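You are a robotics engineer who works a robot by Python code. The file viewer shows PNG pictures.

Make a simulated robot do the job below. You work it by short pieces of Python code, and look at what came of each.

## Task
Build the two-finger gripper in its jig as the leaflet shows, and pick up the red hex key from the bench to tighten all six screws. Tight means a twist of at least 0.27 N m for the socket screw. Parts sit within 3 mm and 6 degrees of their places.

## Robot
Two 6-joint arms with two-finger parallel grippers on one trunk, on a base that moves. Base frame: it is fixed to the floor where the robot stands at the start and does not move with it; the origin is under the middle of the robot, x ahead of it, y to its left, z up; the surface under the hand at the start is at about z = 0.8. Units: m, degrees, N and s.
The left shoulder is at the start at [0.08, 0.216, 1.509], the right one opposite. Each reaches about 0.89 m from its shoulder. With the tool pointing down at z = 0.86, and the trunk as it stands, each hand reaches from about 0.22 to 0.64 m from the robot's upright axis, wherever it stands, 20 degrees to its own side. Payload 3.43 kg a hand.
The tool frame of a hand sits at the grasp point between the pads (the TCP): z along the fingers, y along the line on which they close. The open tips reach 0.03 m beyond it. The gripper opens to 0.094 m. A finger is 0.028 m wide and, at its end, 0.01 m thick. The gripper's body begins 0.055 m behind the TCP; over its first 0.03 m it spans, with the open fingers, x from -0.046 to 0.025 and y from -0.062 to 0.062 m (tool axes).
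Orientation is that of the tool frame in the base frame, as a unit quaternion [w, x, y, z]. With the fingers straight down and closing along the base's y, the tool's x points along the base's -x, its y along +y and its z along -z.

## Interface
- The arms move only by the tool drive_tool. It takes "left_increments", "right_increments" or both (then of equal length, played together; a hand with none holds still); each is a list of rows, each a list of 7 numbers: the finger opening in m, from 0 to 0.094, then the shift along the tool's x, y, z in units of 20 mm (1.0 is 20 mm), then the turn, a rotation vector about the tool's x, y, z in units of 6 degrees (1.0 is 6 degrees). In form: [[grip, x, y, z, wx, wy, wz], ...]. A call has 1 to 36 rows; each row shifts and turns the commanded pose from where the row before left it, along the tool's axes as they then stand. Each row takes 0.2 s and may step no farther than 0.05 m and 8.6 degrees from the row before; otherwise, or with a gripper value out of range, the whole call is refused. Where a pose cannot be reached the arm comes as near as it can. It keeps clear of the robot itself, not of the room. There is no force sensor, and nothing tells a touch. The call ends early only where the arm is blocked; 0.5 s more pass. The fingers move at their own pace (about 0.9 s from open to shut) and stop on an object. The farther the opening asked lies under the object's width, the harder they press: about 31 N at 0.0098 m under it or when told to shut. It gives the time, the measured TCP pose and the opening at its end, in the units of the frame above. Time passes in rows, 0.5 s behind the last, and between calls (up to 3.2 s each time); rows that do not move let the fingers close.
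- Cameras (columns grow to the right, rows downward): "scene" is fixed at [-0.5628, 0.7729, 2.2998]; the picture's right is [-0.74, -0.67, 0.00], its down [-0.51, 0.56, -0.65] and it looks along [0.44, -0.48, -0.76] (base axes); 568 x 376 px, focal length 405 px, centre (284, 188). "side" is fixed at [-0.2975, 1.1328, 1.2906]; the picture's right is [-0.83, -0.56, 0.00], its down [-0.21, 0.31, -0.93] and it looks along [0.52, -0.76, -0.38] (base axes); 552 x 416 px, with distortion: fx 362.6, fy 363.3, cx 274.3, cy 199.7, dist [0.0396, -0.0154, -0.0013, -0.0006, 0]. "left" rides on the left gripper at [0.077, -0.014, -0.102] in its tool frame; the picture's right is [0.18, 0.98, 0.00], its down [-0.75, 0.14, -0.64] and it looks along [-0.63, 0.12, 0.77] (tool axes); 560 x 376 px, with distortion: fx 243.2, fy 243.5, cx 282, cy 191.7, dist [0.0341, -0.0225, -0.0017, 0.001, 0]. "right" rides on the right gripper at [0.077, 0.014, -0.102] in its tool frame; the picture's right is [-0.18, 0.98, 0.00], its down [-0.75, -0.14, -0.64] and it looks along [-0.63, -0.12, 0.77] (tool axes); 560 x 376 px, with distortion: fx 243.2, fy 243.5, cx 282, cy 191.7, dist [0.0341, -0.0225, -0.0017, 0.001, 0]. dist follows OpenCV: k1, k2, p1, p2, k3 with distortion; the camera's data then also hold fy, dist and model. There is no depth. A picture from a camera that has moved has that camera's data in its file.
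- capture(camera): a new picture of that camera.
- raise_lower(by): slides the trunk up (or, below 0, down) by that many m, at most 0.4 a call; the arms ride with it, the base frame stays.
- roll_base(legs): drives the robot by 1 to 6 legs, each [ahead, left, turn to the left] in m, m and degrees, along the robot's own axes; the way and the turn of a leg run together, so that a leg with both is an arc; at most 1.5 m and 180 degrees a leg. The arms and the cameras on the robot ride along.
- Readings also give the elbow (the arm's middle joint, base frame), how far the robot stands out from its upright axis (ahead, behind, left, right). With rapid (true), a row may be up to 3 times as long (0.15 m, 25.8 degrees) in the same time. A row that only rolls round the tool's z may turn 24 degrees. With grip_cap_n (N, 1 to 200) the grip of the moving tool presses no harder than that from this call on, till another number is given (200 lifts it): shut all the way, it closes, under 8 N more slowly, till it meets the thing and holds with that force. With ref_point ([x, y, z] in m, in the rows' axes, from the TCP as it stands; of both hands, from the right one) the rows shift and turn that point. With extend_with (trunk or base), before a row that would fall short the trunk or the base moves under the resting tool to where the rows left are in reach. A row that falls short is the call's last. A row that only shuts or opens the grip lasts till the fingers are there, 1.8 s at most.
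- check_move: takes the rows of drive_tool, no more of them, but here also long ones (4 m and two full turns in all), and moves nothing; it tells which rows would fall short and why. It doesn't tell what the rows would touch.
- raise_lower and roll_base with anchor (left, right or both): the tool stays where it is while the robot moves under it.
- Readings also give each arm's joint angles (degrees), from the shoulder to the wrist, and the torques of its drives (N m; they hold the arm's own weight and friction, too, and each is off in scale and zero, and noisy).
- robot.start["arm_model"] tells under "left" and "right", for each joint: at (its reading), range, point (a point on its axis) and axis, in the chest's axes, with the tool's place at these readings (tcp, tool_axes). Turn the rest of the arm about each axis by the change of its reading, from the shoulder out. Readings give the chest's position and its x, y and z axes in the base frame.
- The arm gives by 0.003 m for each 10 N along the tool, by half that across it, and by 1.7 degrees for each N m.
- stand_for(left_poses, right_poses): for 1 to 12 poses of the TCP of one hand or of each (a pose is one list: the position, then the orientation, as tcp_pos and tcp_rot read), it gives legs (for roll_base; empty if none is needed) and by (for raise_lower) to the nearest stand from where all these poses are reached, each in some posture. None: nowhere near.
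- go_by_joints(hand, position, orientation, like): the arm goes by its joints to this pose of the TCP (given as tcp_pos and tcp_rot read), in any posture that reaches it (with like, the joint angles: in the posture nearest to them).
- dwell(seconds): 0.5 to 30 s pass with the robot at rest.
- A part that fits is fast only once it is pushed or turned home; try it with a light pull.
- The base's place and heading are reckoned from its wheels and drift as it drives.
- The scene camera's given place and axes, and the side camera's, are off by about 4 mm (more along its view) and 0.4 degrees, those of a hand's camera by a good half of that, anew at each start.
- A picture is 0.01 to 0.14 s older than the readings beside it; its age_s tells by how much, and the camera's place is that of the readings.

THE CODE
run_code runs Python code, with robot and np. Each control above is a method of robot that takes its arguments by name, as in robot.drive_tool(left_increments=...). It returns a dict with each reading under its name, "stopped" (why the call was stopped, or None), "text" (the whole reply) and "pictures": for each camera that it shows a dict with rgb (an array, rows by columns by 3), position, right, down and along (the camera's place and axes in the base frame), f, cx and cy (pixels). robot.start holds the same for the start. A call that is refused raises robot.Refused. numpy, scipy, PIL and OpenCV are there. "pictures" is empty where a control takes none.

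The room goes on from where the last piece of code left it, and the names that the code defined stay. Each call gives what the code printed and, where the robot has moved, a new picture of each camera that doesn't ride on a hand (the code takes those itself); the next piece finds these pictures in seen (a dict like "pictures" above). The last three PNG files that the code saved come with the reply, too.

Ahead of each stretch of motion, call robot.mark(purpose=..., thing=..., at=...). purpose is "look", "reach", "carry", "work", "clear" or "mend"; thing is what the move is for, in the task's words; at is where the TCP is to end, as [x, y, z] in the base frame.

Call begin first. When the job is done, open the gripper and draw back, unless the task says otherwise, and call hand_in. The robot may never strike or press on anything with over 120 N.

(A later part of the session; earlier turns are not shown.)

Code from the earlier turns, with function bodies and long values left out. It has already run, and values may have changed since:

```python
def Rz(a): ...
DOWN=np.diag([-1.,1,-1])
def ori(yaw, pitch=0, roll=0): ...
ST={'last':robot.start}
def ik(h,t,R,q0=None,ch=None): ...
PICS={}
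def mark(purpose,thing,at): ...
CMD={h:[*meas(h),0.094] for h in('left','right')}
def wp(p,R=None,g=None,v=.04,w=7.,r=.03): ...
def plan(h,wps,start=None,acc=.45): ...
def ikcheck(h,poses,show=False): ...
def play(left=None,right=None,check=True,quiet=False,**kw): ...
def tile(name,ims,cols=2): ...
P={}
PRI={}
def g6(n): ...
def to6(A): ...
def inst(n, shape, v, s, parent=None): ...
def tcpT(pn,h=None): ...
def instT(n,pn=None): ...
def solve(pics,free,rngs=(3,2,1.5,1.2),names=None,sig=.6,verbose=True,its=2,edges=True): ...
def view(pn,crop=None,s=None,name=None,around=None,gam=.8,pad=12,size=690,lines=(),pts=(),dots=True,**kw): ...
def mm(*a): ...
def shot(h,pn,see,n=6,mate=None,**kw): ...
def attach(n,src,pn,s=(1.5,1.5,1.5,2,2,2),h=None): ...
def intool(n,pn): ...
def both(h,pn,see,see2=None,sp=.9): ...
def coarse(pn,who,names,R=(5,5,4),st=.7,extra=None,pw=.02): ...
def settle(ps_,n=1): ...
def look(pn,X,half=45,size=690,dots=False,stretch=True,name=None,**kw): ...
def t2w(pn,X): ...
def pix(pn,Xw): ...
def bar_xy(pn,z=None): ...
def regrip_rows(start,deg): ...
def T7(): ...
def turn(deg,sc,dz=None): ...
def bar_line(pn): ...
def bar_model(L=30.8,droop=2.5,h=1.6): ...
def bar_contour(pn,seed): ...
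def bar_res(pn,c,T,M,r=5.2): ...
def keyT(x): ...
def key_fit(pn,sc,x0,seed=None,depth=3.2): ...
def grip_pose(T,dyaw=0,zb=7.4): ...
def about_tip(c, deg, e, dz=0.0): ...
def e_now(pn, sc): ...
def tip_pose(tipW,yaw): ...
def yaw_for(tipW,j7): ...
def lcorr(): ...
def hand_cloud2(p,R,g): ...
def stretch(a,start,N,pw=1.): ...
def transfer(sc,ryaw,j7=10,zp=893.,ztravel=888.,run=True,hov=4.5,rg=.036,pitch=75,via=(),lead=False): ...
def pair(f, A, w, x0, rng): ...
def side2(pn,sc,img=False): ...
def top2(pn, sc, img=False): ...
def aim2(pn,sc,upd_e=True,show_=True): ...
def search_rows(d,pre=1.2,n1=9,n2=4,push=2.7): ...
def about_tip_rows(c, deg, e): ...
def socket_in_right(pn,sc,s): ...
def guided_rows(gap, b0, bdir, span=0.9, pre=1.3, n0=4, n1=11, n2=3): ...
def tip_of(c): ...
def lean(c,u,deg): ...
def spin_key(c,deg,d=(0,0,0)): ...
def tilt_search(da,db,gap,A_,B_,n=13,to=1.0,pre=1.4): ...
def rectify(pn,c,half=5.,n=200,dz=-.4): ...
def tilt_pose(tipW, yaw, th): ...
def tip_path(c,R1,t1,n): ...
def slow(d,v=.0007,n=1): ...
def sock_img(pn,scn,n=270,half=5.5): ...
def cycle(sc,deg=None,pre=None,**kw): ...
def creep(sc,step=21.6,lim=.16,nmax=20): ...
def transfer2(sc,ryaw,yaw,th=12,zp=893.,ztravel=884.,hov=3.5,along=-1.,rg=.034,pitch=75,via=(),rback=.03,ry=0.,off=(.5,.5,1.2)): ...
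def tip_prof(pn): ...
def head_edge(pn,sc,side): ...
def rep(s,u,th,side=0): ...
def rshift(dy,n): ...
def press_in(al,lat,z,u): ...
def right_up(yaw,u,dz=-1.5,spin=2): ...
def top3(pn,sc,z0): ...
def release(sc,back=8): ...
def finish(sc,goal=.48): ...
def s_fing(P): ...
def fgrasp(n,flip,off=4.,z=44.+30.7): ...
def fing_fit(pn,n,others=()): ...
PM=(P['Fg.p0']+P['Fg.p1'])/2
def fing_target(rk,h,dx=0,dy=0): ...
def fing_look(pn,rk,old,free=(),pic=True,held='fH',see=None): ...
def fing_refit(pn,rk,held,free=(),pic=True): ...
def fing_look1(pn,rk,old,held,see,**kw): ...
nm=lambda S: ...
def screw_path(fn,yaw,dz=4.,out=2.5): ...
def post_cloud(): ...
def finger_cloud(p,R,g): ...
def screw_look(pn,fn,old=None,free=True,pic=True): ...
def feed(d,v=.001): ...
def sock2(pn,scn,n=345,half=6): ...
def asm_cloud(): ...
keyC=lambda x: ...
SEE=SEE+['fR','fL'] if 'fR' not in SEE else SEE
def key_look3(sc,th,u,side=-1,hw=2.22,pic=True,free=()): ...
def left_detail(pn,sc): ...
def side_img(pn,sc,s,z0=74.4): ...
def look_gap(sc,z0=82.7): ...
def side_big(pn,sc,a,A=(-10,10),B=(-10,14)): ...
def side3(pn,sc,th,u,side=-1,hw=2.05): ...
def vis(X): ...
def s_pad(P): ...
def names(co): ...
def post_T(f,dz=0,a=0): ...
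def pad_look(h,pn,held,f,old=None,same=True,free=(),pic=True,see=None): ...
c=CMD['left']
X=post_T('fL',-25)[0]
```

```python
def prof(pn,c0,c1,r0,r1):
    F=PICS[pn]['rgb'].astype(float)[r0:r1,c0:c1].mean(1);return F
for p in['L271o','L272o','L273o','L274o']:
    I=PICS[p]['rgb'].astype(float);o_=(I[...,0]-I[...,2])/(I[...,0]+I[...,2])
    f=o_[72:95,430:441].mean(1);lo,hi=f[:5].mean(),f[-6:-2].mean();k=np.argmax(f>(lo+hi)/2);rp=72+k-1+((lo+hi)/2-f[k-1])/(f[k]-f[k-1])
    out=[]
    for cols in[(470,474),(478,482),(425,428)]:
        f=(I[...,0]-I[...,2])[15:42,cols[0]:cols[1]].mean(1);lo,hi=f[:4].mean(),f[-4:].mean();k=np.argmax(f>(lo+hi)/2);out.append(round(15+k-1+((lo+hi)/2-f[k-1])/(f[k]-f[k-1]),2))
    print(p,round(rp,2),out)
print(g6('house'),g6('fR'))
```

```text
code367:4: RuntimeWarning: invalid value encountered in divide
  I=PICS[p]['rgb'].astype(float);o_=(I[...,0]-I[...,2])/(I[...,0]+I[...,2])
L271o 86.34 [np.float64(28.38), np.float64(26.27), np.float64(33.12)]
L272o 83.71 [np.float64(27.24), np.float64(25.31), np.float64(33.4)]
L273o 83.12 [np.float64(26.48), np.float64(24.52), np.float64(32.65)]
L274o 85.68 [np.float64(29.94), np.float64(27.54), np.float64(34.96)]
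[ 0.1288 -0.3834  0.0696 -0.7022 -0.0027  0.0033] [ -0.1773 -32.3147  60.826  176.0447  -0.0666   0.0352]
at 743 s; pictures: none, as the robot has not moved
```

```python
PRI['fL.z']=(60.55,.15);P['fL.z']=60.6
# key in the right hand, from the picture
I='R264';print([pix(I,t2w(I,x))[0].round(1) if False else None for x in []])
T_=tcpT('L274o')
for L_ in(58,60,62,64):print(L_,pix('L274o',T_[0]+T_[1]@[L_,0,26.2+L_*.105])[0].round(1))
RK=ori(-101.1,-5.5);sd=RK@np.array([np.cos(np.radians(6)),0,np.sin(np.radians(6))]);SGk=85.5
PK=mm(np.array([326.3,-265.4,807.4])+sd*SGk-RK@[0,0,26.2]);print(PK,sd,[(PK*1e3+RK@[x,0,30.7])[2] for x in(-14,14)])
cr=CMD['right']
Rp=plan('right',[wp(mm(372,-150,945),R=ori(28,50),w=8,r=.02),wp(mm(360,-175,940),R=ori(10,12),w=8,r=.02),wp(mm(348,-182,905),R=ori(-50,0),w=8,r=.015),wp(PK+mm(0,0,28),R=RK,w=8,r=.012),wp(PK+mm(0,0,6),v=.01)])
q=ST['last']['right_joint angles']
for p,R,g in Rp:
    q2,e=ik('right',p,R,q);print((p*1e3).round(),np.round(q2),round(e,1),np.abs(np.array(q2)-q).max().round(),'bar',(p*1e3+R@[-86,0,17]).round(),'cam z',(p*1e3+R@[77,14,-102])[2].round());q=q2
tile('a.png',[view('L274o',crop=(230,20,300,160),s=5,dots=False)])
```

```text
[]
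58 [256.5  43.8]
60 [255.5  38.8]
62 [254.5  33.8]
64 [253.4  28.6]
[ 0.3423 -0.184   0.8327] [ 0.1925  0.9813 -0.0087] [np.float64(800.8327577869536), np.float64(803.5164388575199)]
[ 382. -115.  929.] [   3.  -25.    0.   81.  125.  -39. -136.] 0.0 3.0 bar [ 406. -101. 1012.] cam z 866.0
[ 381. -120.  931.] [   4.  -27.    0.   86.  114.  -36. -126.] 0.0 11.0 bar [ 411. -103. 1011.] cam z 877.0
[ 378. -128.  935.] [   5.  -29.    0.   94.   94.  -32. -107.] 0.0 20.0 bar [ 418. -106. 1010.] cam z 896.0
[ 376. -136.  938.] [  6. -30.   0. 100.  70. -32. -84.] 0.0 24.0 bar [ 424. -110. 1007.] cam z 917.0
[ 373. -144.  941.] [  5. -31.   0. 106.  49. -35. -62.] 0.0 22.0 bar [ 430. -115. 1002.] cam z 937.0
[ 371. -151.  943.] [  3. -30.   0. 110.  32. -41. -44.] 0.0 18.0 bar [ 436. -121.  994.] cam z 956.0
[ 369. -157.  943.] [  0. -29.   0. 113.  20. -48. -30.] 0.0 14.0 bar [ 440. -128.  985.] cam z 973.0
[ 366. -162.  943.] [ -2. -27.   0. 114.  12. -57. -20.] 0.0 10.0 bar [ 444. -135.  974.] cam z 988.0
[ 364. -166.  941.] [ -4. -25.   0. 115.   7. -65. -12.] 0.0 8.0 bar [ 446. -144.  963.] cam z 1001.0
[ 362. -170.  939.] [ -6. -23.   0. 114.   3. -72.  -4.] 0.0 8.0 bar [ 447. -155.  952.] cam z 1010.0
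[ 360. -173.  936.] [ -7. -20.   0. 113.   1. -78.   4.] 0.0 8.0 bar [ 447. -167.  941.] cam z 1015.0
[ 358. -175.  932.] [ -7. -19.   0. 112.  -1. -82.  11.] 0.0 8.0 bar [ 445. -180.  932.] cam z 1018.0
[ 356. -177.  928.] [ -7. -18.   0. 111.  -1. -85.  19.] 0.0 8.0 bar [ 442. -193.  924.] cam z 1018.0
[ 354. -178.  923.] [ -7. -17.   0. 109.  -1. -86.  27.] 0.0 8.0 bar [ 437. -206.  916.] cam z 1017.0
[ 353. -179.  919.] [ -7. -16.   0. 108.  -1. -87.  34.] 0.0 8.0 bar [ 431. -217.  909.] cam z 1015.0
[ 351. -180.  914.] [ -7. -15.   0. 107.  -1. -88.  42.] 0.0 7.0 bar [ 423. -228.  902.] cam z 1012.0
[ 350. -181.  909.] [ -6. -15.   0. 105.  -1. -89.  49.] 0.0 7.0 bar [ 414. -238.  895.] cam z 1009.0
[ 348. -182.  904.] [ -6. -14.   0. 104.   0. -89.  56.] 0.0 7.0 bar [ 404. -247.  888.] cam z 1005.0
[ 347. -182.  898.] [ -5. -14.   0. 103.   1. -88.  63.] 0.0 7.0 bar [ 394. -254.  880.] cam z 1001.0
[ 346. -183.  892.] [ -4. -14.   0. 101.   2. -88.  70.] 0.0 7.0 bar [ 382. -260.  872.] cam z 996.0
[ 345. -183.  885.] [ -4. -14.   0. 100.   3. -86.  77.] 0.0 7.0 bar [ 370. -264.  864.] cam z 990.0
[ 345. -183.  878.] [ -3. -14.   0.  99.   3. -85.  84.] 0.0 7.0 bar [ 358. -267.  856.] cam z 984.0
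[ 344. -184.  871.] [ -2. -14.   0.  98.   4. -83.  91.] 0.0 7.0 bar [ 345. -268.  848.] cam z 979.0
[ 343. -184.  863.] [ -2. -14.   0.  96.   5. -81.  98.] 0.0 6.0 bar [ 334. -268.  839.] cam z 972.0
[ 342. -184.  855.] [ -1. -14.   0.  95.   5. -80. 101.] 0.0 4.0 bar [ 328. -267.  830.] cam z 964.0
[ 342. -184.  846.] [ -1. -14.   0.  93.   5. -78. 102.] 0.0 2.0 bar [ 326. -266.  821.] cam z 955.0
[ 342. -184.  839.] [ -1. -13.   0.  91.   5. -77. 102.] 0.0 2.0 bar [ 326. -266.  814.] cam z 948.0
at 743 s; pictures: a.png
```

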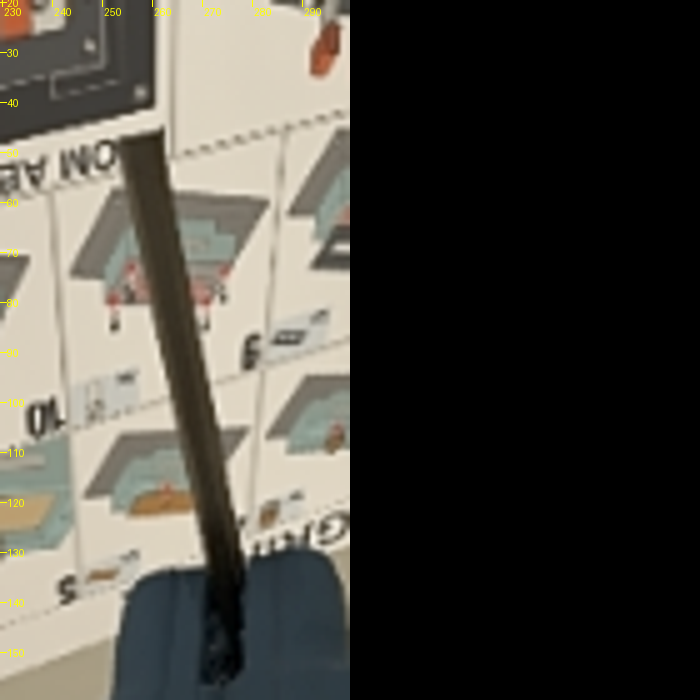

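```python
c=CMD['left'];robot.mark(purpose='clear',thing='left orange pad',at=[.370,.150,.985])
p=c[0]+mm(0,-.3,-2.6)
play(left=[[p,c[1],0],[p,c[1],0],[p,c[1],.024]],quiet=True)
attach('padA','padLh','L274',s=(1,1,1,3,1,1),h='left')
inst('padA','pad',[0,PM,P['Fg.hp']-19.8,0,0,0],[1,1,1.5,4,1,1],'fL')
SEE2=SEE+['padA'];pn='L275';o=pn+'o';both('left',pn,SEE2,sp=1.3)
for k in 'xyzabc':P[o+'.'+k]=P['L274o.'+k]
fix=['house','jig','cover'];coarse(pn,pn,fix,R=(3,3,3),st=.6);solve([pn],[pn,'house'],rngs=(2,),names=fix,verbose=False)
solve([pn,o],[pn,o,'house','fL','fR','padA'],rngs=(2,1.5,1.2),verbose=False)
print(g6('padA')-[0,PM,P['Fg.hp'],0,0,0],g6('fL'),g6('fR'),g6('house'),ST['last']['left_gripper_width'])
X=post_T('fL',-25)[0];tile('a.png',[look(pn,X,half=55,dots=True),look(o,X,half=62,dots=True)])
```

```text
[ -0.1901  -0.2854 -19.9759  -0.4477  -1.0689   0.2115] [ 0.7156 31.5221 60.6038  0.3039 -0.2848 -0.1082] [ -0.2937 -32.5335  60.8581 176.9547   0.1176  -0.013 ] [ 0.2145 -0.4286  0.0643 -0.7187 -0.0028 -0.0001] 0.024
at 745 s; pictures: scene, side, a.png
```

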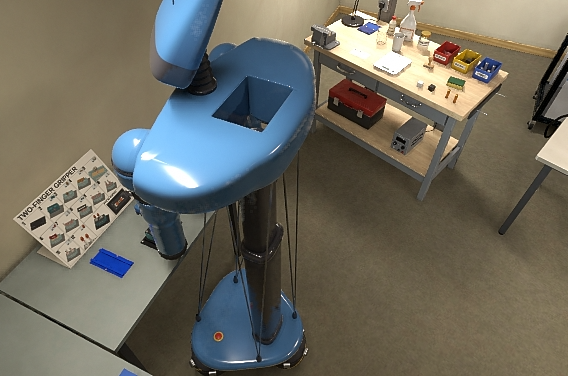

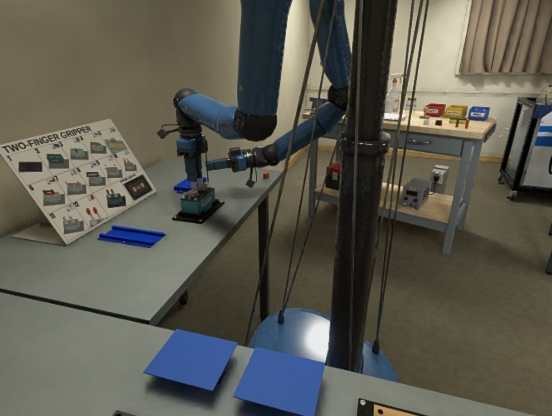

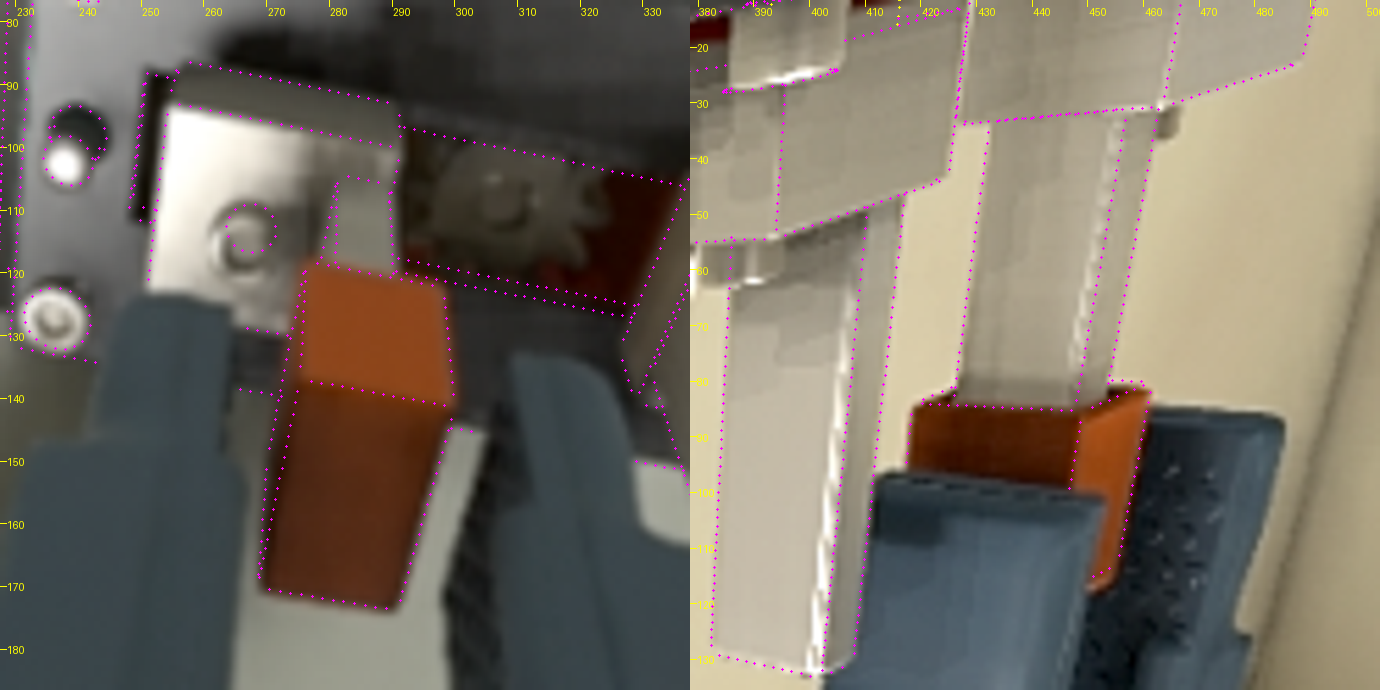

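```python
SGk=89.5;PK=mm(np.array([326.3,-265.4,807.4])+sd*SGk-RK@[0,0,26.2]);print(PK)
robot.mark(purpose='carry',thing='hex key back to its place',at=list(PK))
c=CMD['left']
Lp=plan('left',[wp(c[0]+mm(0,0,38),v=.015,r=.012),wp(mm(370,150,990),v=.03)])
Rp=plan('right',[wp(mm(372,-150,945),R=ori(28,50),w=8,r=.02),wp(mm(360,-175,940),R=ori(10,12),w=8,r=.02),wp(mm(348,-180,905),R=ori(-50,0),w=8,r=.015),wp(PK+mm(0,0,28),R=RK,w=8,r=.012),wp(PK+mm(0,0,6),v=.01)])
print([(p*1e3).round() for p,R,g in Lp])
play(left=Lp,right=settle(Rp))
shot('right','R276',['padR'],sp=1.5);shot('left','L276',SEE2,sp=1.5)
tile('a.png',[view('R276',s=1.25,dots=True,crop=(0,0,560,376)),view('L276',s=2.2,dots=True,crop=(300,0,560,260))])
```

```text
[ 0.343  -0.18    0.8327]
[array([387.,  22., 957.]), array([387.,  22., 970.]), array([387.,  24., 983.]), array([385.,  41., 988.]), array([381.,  68., 988.]), array([377.,  95., 989.]), array([374., 121., 989.]), array([371., 143., 990.]), array([370., 150., 990.])]
left t 751.3 at [0.3684 0.1506 0.9901] err mm [-1.6  0.6  0.1] cam err [-0.6  0.7 -1.5] rot [0.12 0.15 0.12] grip 0.024
right t 751.3 at [ 0.3438 -0.1802  0.8374] err mm [ 0.8 -0.1 -1.3] cam err [ 1.5 -1.8 -1.4] rot [-0.07  0.06  0.17] grip 0.0031
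at 751 s; pictures: scene, side, a.png
```

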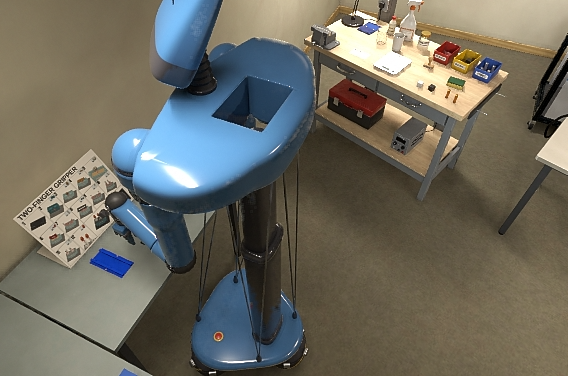

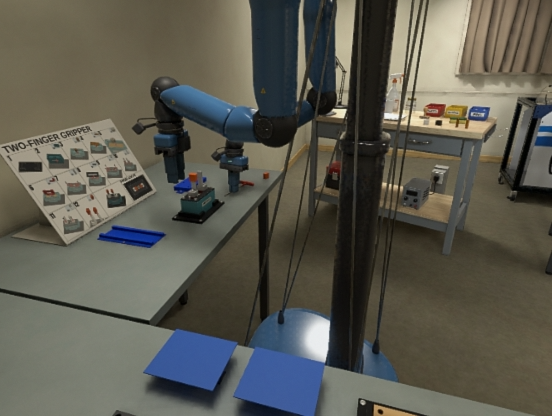

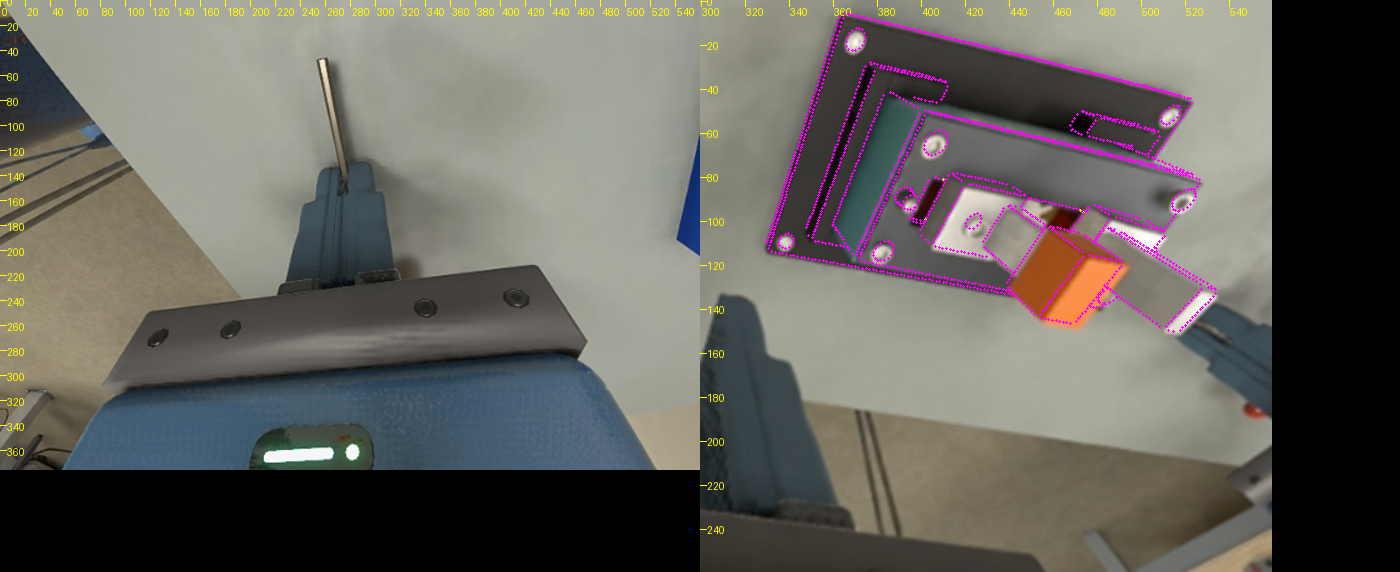

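```python
play(right=settle(plan('right',[wp(PK+mm(0,0,.5),v=.003)])),quiet=True)
print(ST['last']['right_tcp_pos'],ST['last']['right_joint torques'])
robot.mark(purpose='clear',thing='hex key',at=list(PK+mm(0,0,40)))
cr=CMD['right'];play(right=[[cr[0],cr[1],.012],[cr[0],cr[1],.034]],quiet=True)
shot('right','R277',['padR'],sp=1.5)
padT=instT('padR');YR=g6('padR')[3]-180;RR=ori(YR);GR=mm(padT[0]*[1,1,0]-RR[:,0]*5.3+[0,0,837.7]);print(GR,YR)
Rp=plan('right',[wp(cr[0]+mm(0,-3,46),v=.02,r=.025),wp(GR+mm(6,20,50),R=RR,v=.04,r=.02),wp(GR+mm(0,0,32),v=.015)])
ikcheck('right',Rp,True);print([(p*1e3).round() for p,R,g in Rp])
tile('a.png',[view('R277',s=2.5,dots=False,crop=(150,20,420,290))])
```

```text
[0.5399, 0.1811, 0.8324] [-0.12, 3.8, 0.5, 5.76, -0.09, 0.33, 0.01]
[ 0.2826 -0.3825  0.8377] -115.97811387137608
right ik worst 0.0 qmin [ -2. -17.   0.  91.  -0. -86.  76.] qmax [ 41. -13.   0. 103.   5. -77. 103.]
[array([ 343., -181.,  841.]), array([ 343., -182.,  859.]), array([ 341., -190.,  875.]), array([ 333., -216.,  881.]), array([ 322., -252.,  882.]), array([ 311., -287.,  884.]), array([ 301., -323.,  886.]), array([ 292., -351.,  887.]), array([ 288., -366.,  883.]), array([ 284., -377.,  875.]), array([ 283., -382.,  870.])]
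at 754 s; pictures: scene, side, a.png
```

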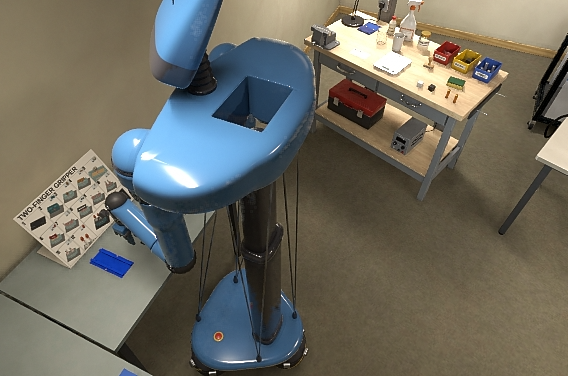

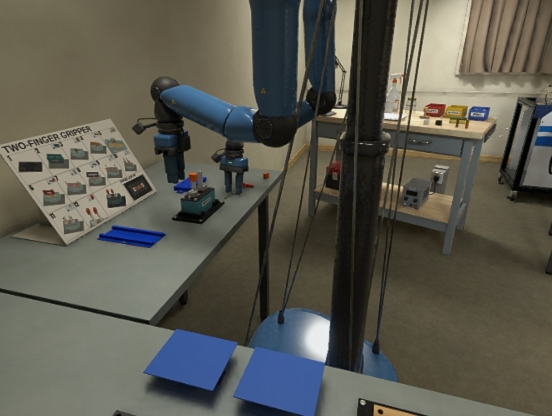

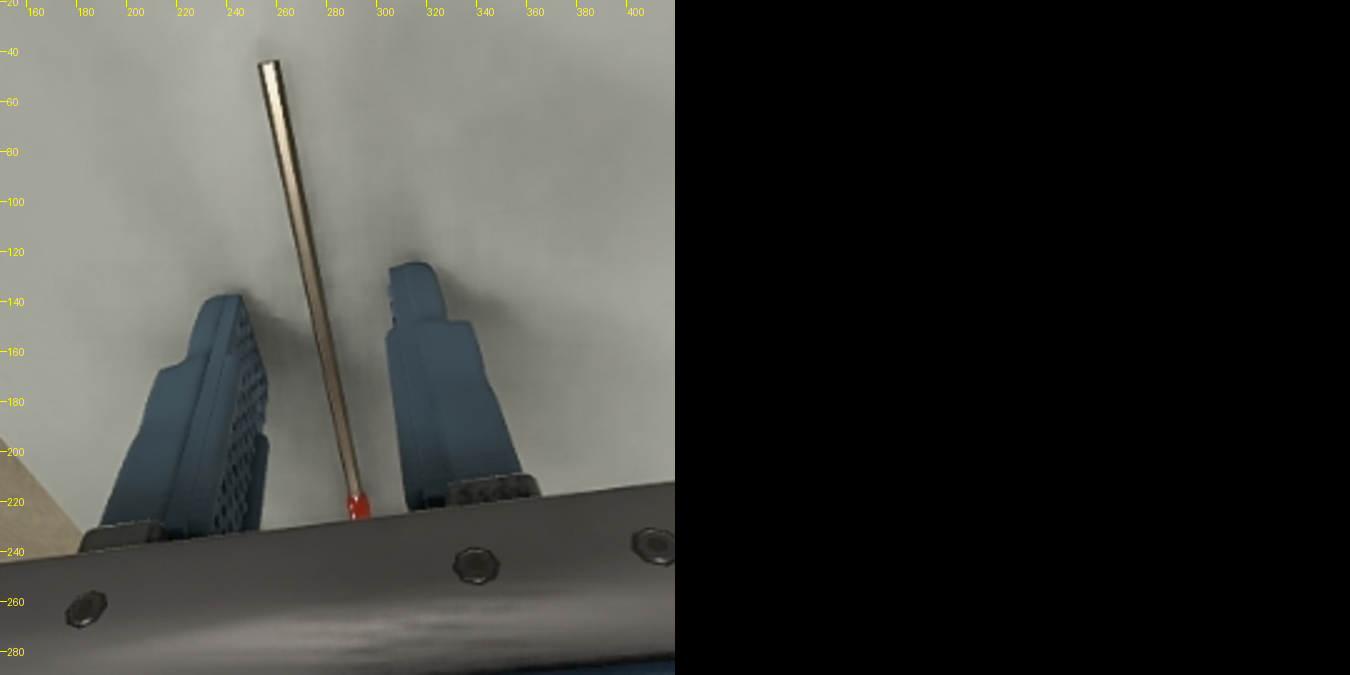

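```python
mark('reach','right orange pad',GR)
play(right=settle(Rp))
shot('right','R278',['padR'],sp=1.5)
print(coarse('R278','padR',['padR'],R=(5,5,0.1),extra=4))
PRI['padR.x']=(P['padR.x'],3);PRI['padR.y']=(P['padR.y'],3)
solve(['R278'],['padR'],rngs=(2,1.5),verbose=False);solve(['R278'],['padR','R278'],rngs=(2,1.5,1.2),verbose=False)
print(g6('padR'),intool('padR','R278'),tcpT('R278')[0]-CMD['right'][0]*1e3)
tile('a.png',[view('R278',s=2.5,dots=True,crop=(150,0,420,270))])
```

```text
right t 756.2 at [ 0.282  -0.3848  0.8692] err mm [-0.7 -2.3 -0.5] cam err [-0.8 -1.6 -1.9] rot [-0.15 -0.   -0.08] grip 0.0344
(array([-2.1, -0.7,  0. ,  0. ]), 0.69)
[ 283.2306 -377.8089  800.0022   64.7428   -0.0001   -0.0002] [  -5.9532   -1.6981  -67.0742 -179.2028   -0.1356    0.0537] [-0.4847 -1.2605 -2.6081]
at 756 s; pictures: scene, side, a.png
```

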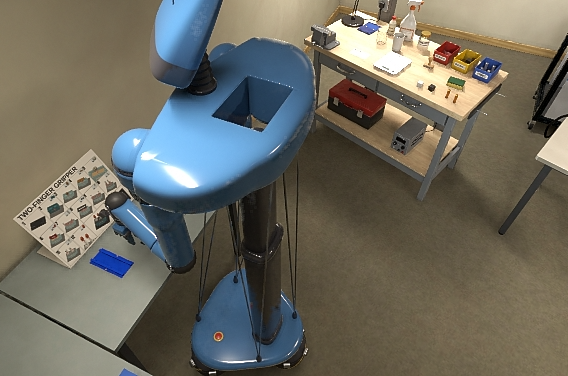

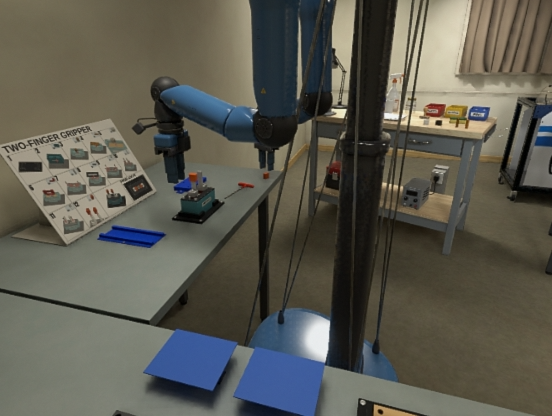

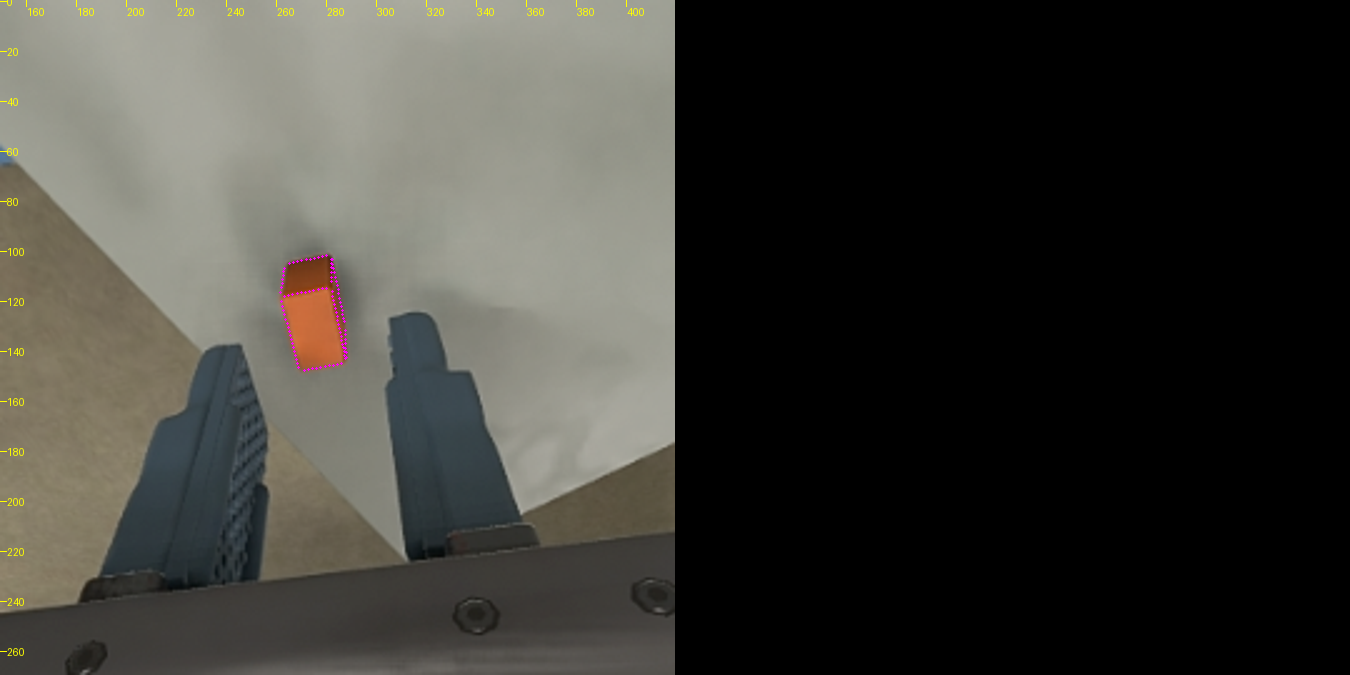

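```python
cr=CMD['right'];R_=ori(YR+.75);g=cr[0]+cr[1]@mm(.4,-1.5,30.8)
play(right=settle(plan('right',[wp(g+mm(0,0,12),R=R_,g=.028,v=.012),wp(g,g=.022,v=.006)])))
shot('right','R279',['padR'],sp=1.5);print(coarse('R279','R279',['padR'],R=(3,3,2)));solve(['R279'],['R279'],rngs=(2,1.5,1.2),verbose=False)
print(intool('padR','R279'))
tile('a.png',[look('R279',instT('padR')[0]+[0,0,11],half=55,size=600,dots=True)])
```

```text
right t 757.6 at [ 0.281  -0.384   0.8388] err mm [-0.5 -2.6 -0.1] cam err [-1.  -2.3 -0.8] rot [-0.06  0.18 -0.12] grip 0.0224
(array([ 0. ,  0.7, -0.7]), 0.66)
[  -5.6935    0.4379  -36.5045 -179.9661   -0.0817   -0.125 ]
at 758 s; pictures: scene, side, a.png
```

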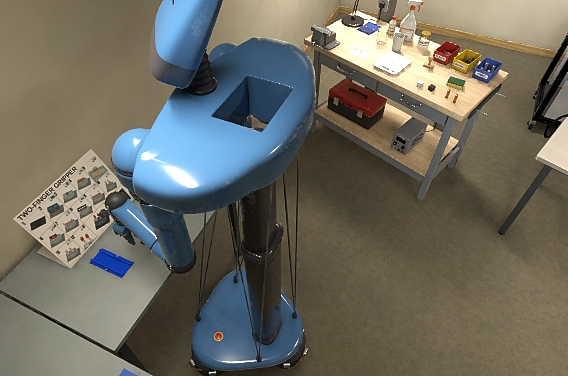

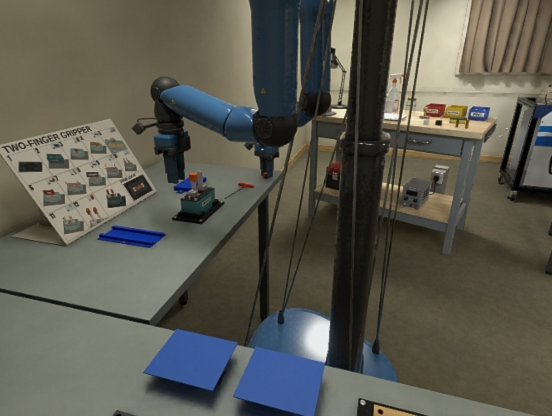

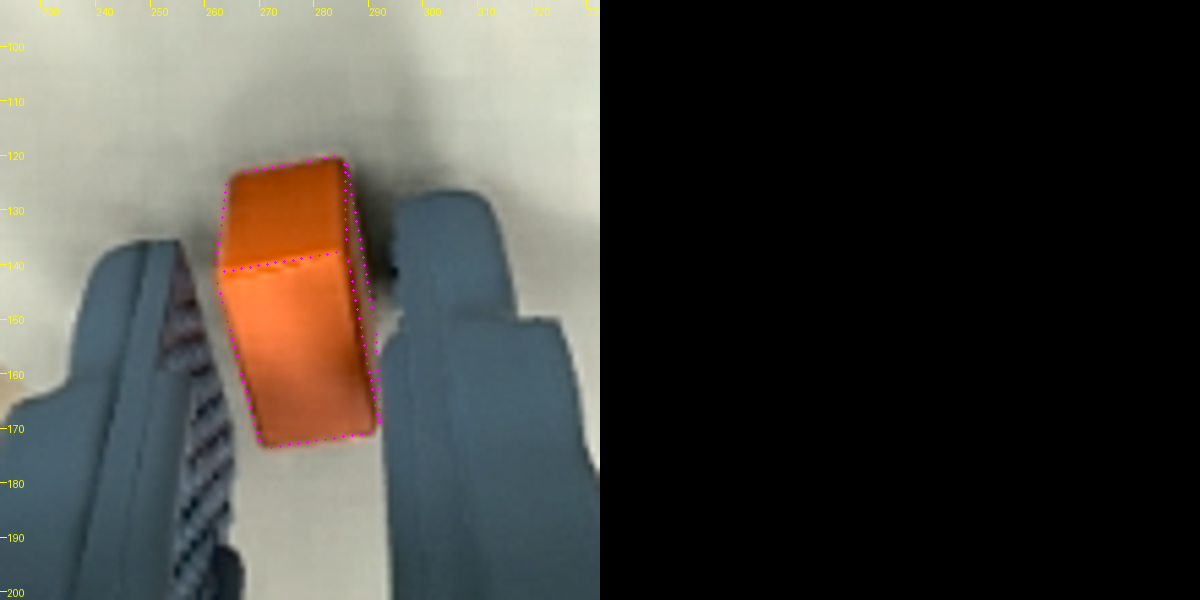

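```python
cr=CMD['right'];play(right=[[cr[0],cr[1],0]]*2)
shot('right','R280',['padR'],sp=1.5)
for k in 'xyzabc':P['R280.'+k]=P['R279.'+k]
attach('padRh','padR','R279',s=(.8,.5,.6,1,.35,.35),h='right');P['padRh.y']=0.;PRI['padRh.y']=(0.,.5);PICS['R280']['see']=['padRh']
solve(['R280'],['padRh'],rngs=(2,1.5,1.2),verbose=False);print(g6('padRh'))
# the right post as the left camera sees it now
pn='L276';fix=['house','jig','cover'];print(coarse(pn,pn,fix,R=(3,3,3),st=.6));solve([pn],[pn],rngs=(2,),names=fix,verbose=False);solve([pn,'L275','L275o'],[pn,'house','fR','fL'],rngs=(2,1.5,1.2),verbose=False)
print(g6('fR'),g6('fL'),g6('house'))
Tt=post_T('fR',4);yw=g6('fR')[3]+g6('house')[3]-180+to6(instT('jig'))[3];print(Tt[0],yw,to6(Tt))
R2=ori(to6(Tt)[3]-180 if to6(Tt)[3]>0 else to6(Tt)[3]+180);q=g6('padRh');p=mm(Tt[0]-R2@DOWN@q[:3]);print(p)
Rp=plan('right',[wp(cr[0]+mm(0,0,60),v=.025,r=.035),wp(mm(372,-150,990),R=ori(-45),v=.04,w=8,r=.05),wp(p+mm(0,0,20),R=R2,v=.035,w=8,r=.012),wp(p+mm(0,0,1.2),v=.006)])
ikcheck('right',Rp,True);print([(x*1e3).round() for x,R,g in Rp])
tile('a.png',[look('R280',instT('padRh','R280')[0]+[0,0,11],half=45,size=600,dots=True),look(pn,post_T('fR',-25)[0],half=55,size=600,dots=True)])
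```

```text
right t 758.6 at [ 0.2813 -0.384   0.8386] err mm [-0.2 -2.6 -0.3] cam err [-0.8 -2.3 -1. ] rot [-0.07  0.17 -0.11] grip 0.0131
[  -5.4211    0.017   -36.3942 -179.7041    0.1556   -0.2317]
(array([ 1.2,  0. , -1.2]), 0.64)
[ -0.3236 -32.6325  60.7821 177.0051   0.0072   0.1287] [ 0.6025 31.7139 60.6999  0.4132 -0.0991  0.0727] [ 0.1245 -0.4871  0.086  -0.7943  0.0012  0.004 ]
[391.2865 -18.9998 935.8905] -3.6314782428340413 [391.2865 -18.9998 935.8905 176.3685   0.0058   0.1248]
[ 0.3967 -0.0194  0.9723]
right ik worst 0.0 qmin [ -31.  -17.    0.   92.   -0. -106.   35.] qmax [ 41.   2.   0. 115.  -0. -80.  75.]
[array([ 281., -381.,  848.]), array([ 281., -381.,  871.]), array([ 284., -374.,  894.]), array([ 292., -355.,  909.]), array([ 302., -329.,  919.]), array([ 312., -303.,  930.]), array([ 322., -277.,  940.]), array([ 332., -251.,  950.]), array([ 343., -225.,  960.]), array([ 353., -199.,  971.]), array([ 362., -173.,  980.]), array([ 370., -148.,  986.]), array([ 377., -123.,  990.]), array([382., -98., 991.]), array([387., -73., 991.]), array([391., -48., 992.]), array([395., -30., 992.]), array([396., -22., 989.]), array([397., -19., 984.]), array([397., -19., 978.]), array([397., -19., 973.])]
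at 759 s; pictures: scene, side, a.png
```

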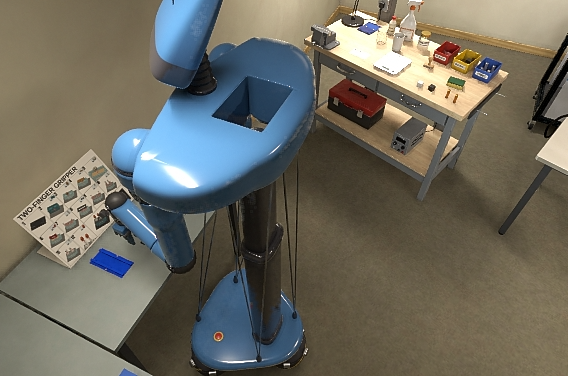

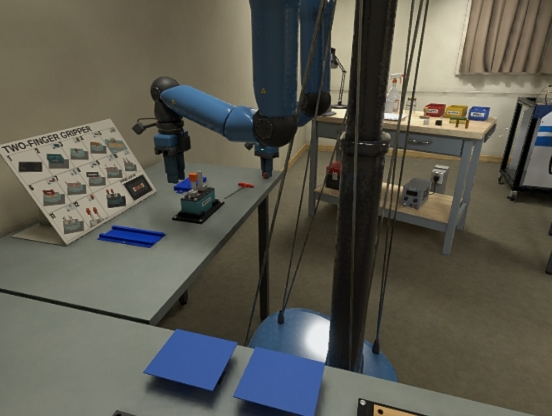

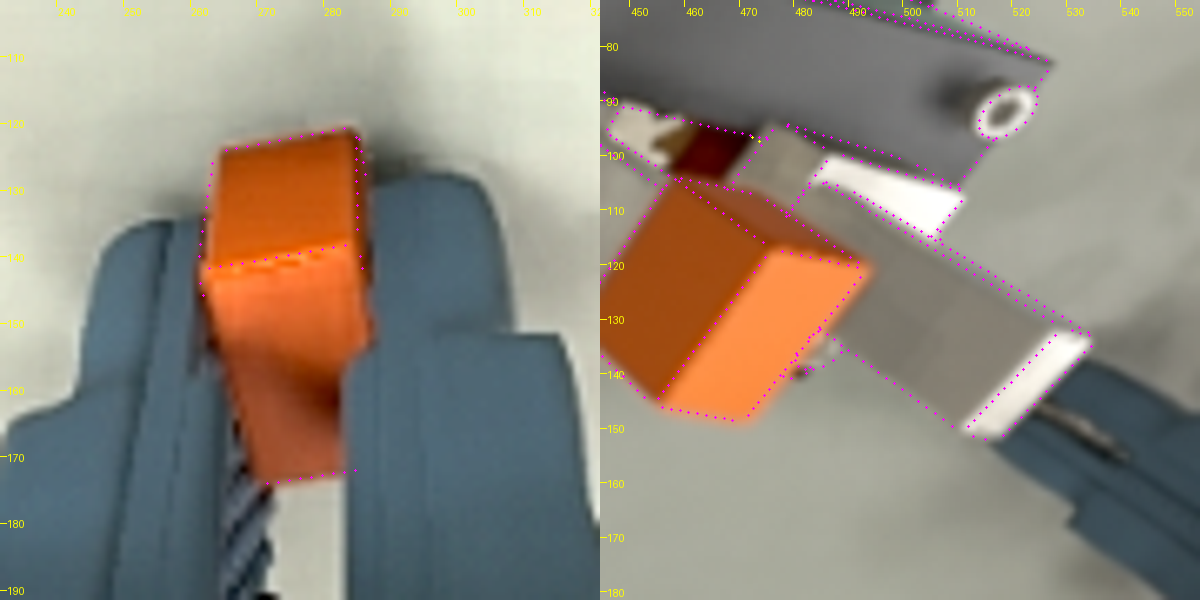

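```python
R2=ori(-3.0);p=mm(Tt[0]-R2@DOWN@q[:3]);mark('carry','right orange pad',p-mm(0,0,24))
Rp=plan('right',[wp(cr[0]+mm(0,0,60),v=.025,r=.035),wp(mm(372,-150,990),R=ori(-45),v=.04,w=8,r=.05),wp(p+mm(0,0,20),R=R2,v=.035,w=8,r=.012),wp(p+mm(0,0,1.2),v=.006)])
play(right=settle(Rp),quiet=True)
PICS['L276o']=PICS['L276']
for k in 'xyzabc':P['L276o.'+k]=P['L276.'+k]
r=pad_look('right','R281','padRh','fR',old='L276',pic=2,see=SEE2)
```

```text
Traceback (most recent call last):
  File "code375", line 6, in <module>
    r=pad_look('right','R281','padRh','fR',old='L276',pic=2,see=SEE2)
  File "code359", line 7, in pad_look
    coarse(pn,pn,fix,R=(3,3,3),st=.6);solve([pn],[pn,'house'],rngs=(2,),names=fix,verbose=False)
                                      ~~~~~^^^^^^^^^^^^^^^^^^^^^^^^^^^^^^^^^^^^^^^^^^^^^^^^^^^^^
KeyError: 'L276o.x'
at 763 s; pictures: scene, side
```

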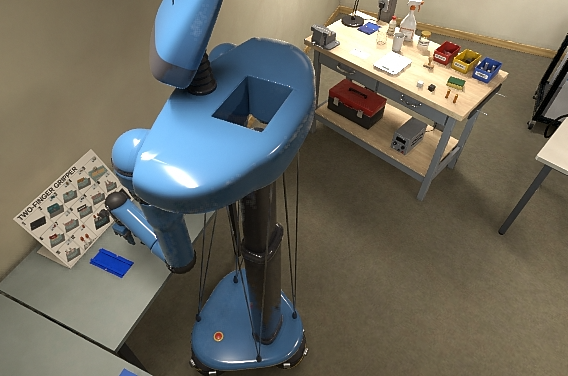

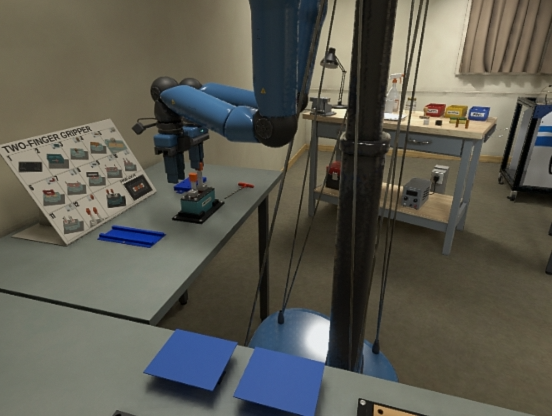

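```python
del PICS['L276o']
for k in 'xyzabc':PRI['L276o.'+k]=PRI['L276.'+k]
r=pad_look('right','R282','padRh','fR',old='L276',pic=2,see=SEE2)
```

```text
R282 pad on post [ 0.21 -0.03  5.63  0.2   0.68 -0.34] | hand-cmd [-0.47 -0.54  0.34] in hand [  -5.45    0.24  -36.5  -179.96    0.09   -0.06] 
  fR [ -0.46 -32.73  60.53 177.23  -0.12   0.1 ] house [ 0.11 -0.58 -0.7 ] T [8.27 7.22 0.3  0.08] w 0.0131
at 763 s; pictures: a.png
```

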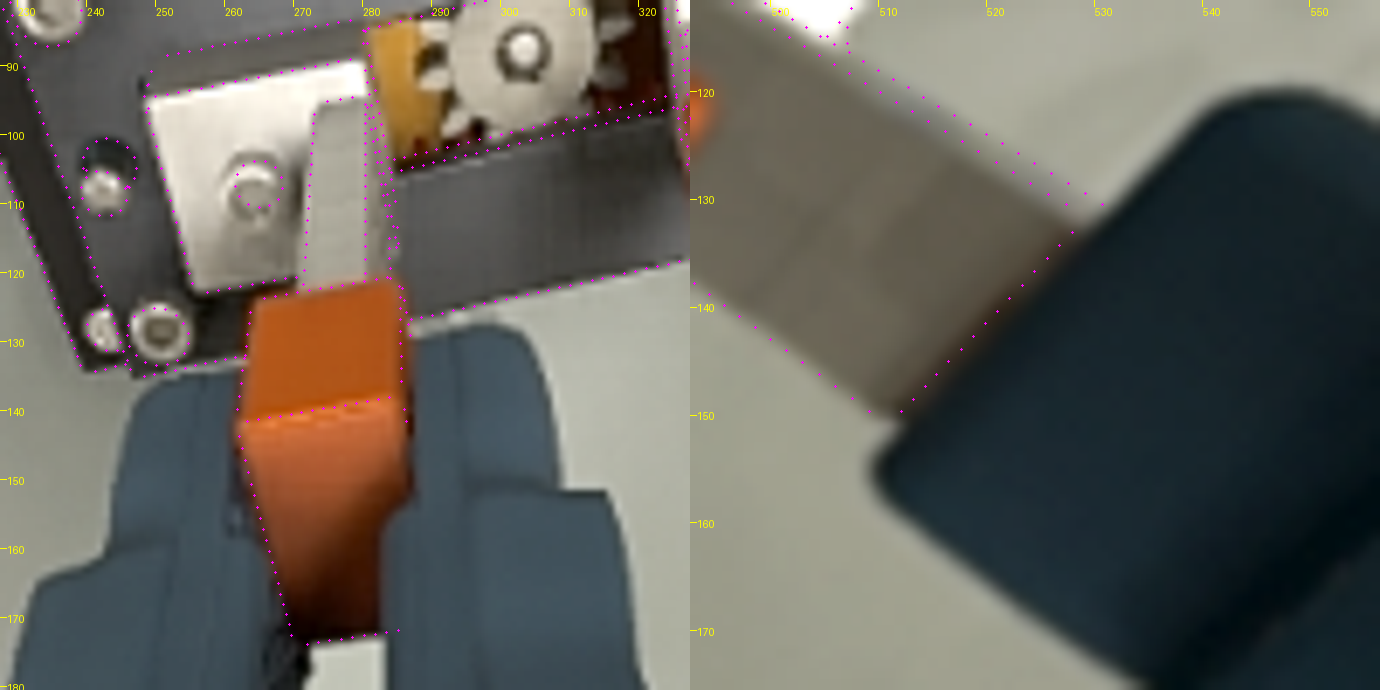

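```python
def slowR(d,v=.0007,n=1,rz=0):
    c=CMD['right'];return settle(plan('right',[wp(c[0]+mm(np.array(d,float)),R=c[1]@Rz(rz),v=v)]),n)
play(right=slowR([0,0,-5.0],v=.002,n=0),quiet=True)
r=pad_look('right','R283','padRh','fR',old='R282',pic=1,see=SEE2)
```

```text
R283 pad on post [ 0.51  0.29  1.55  0.61  0.7  -0.21] | hand-cmd [-0.59 -1.03  1.31] in hand [  -5.44    0.26  -36.46 -180.15    0.12   -0.05] 
  fR [ -0.4  -32.8   60.57 176.59  -0.14  -0.03] house [ 0.13 -0.5  -0.71] T [7.88 5.32 0.33 0.05] w 0.0131
at 764 s; pictures: scene, side, a.png
```

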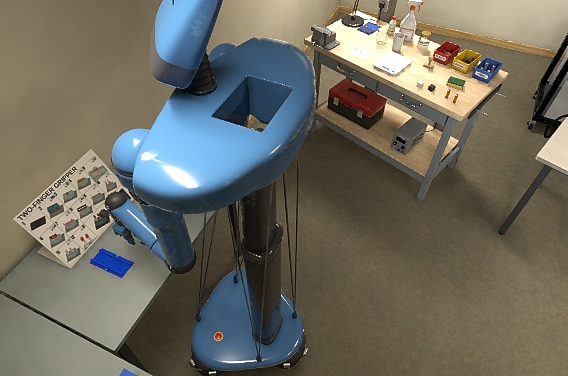

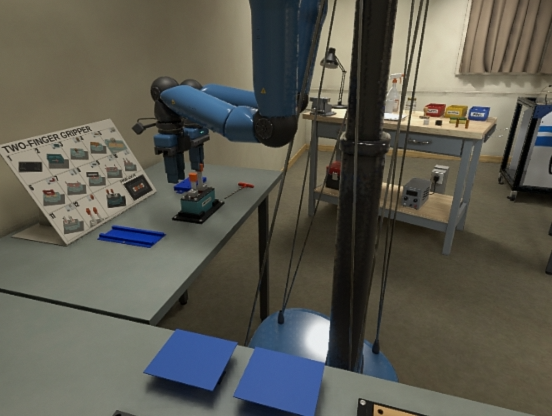

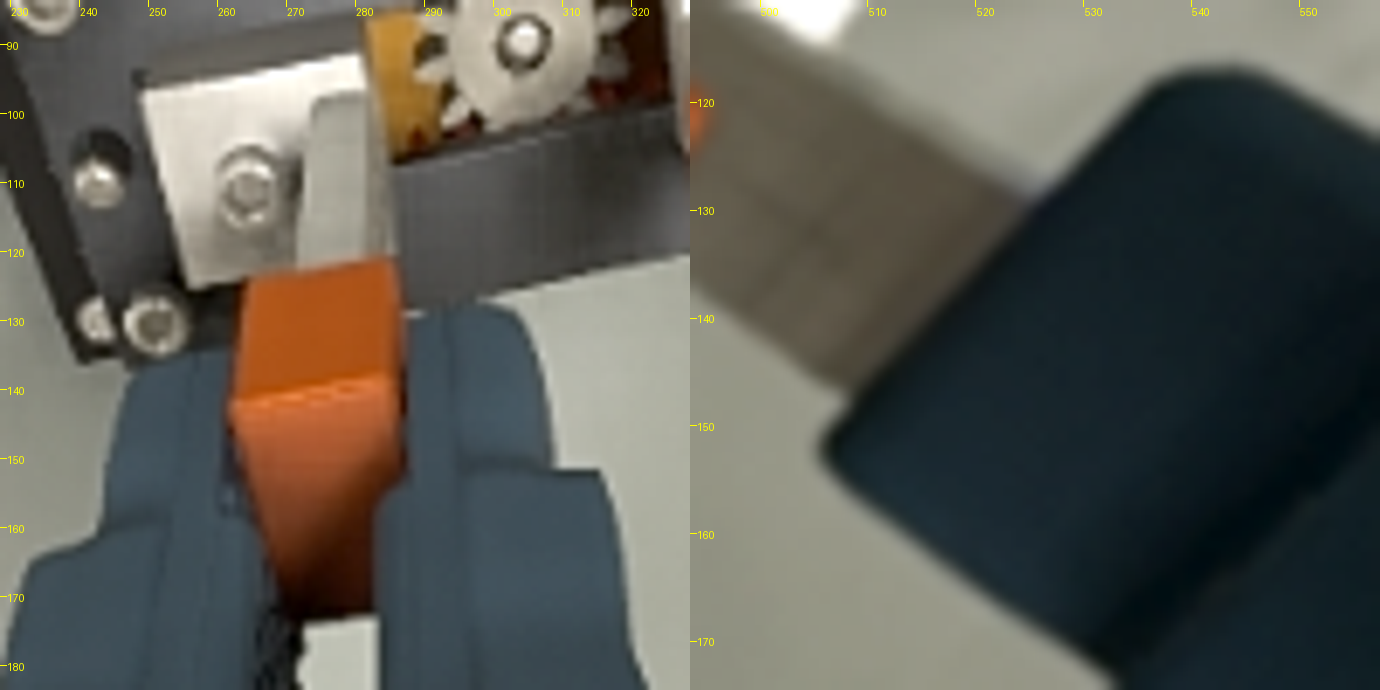

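```python
cr=CMD['right'];mark('work','right orange pad onto its post',cr[0]-mm(0,0,21))
play(right=plan('right',[wp(cr[0]+mm(.45,.3,-.5),v=.0005,r=0),wp(cr[0]+mm(.45,.3,-6.5),v=.002)]),quiet=True)
r=pad_look('right','R284','padRh','fR',old='R283',pic=1,see=SEE2)
```

```text
R284 pad on post [ 0.8  -0.65 -4.81  0.49  0.88 -0.21] | hand-cmd [-0.79 -0.84  1.55] in hand [  -5.36    0.28  -36.53 -180.14    0.18   -0.1 ] 
  fR [  0.17 -33.2   60.62 176.68  -0.18  -0.03] house [ 0.14 -0.6  -0.66] T [8.25 5.63 0.33 0.08] w 0.0131
at 765 s; pictures: scene, side, a.png
```

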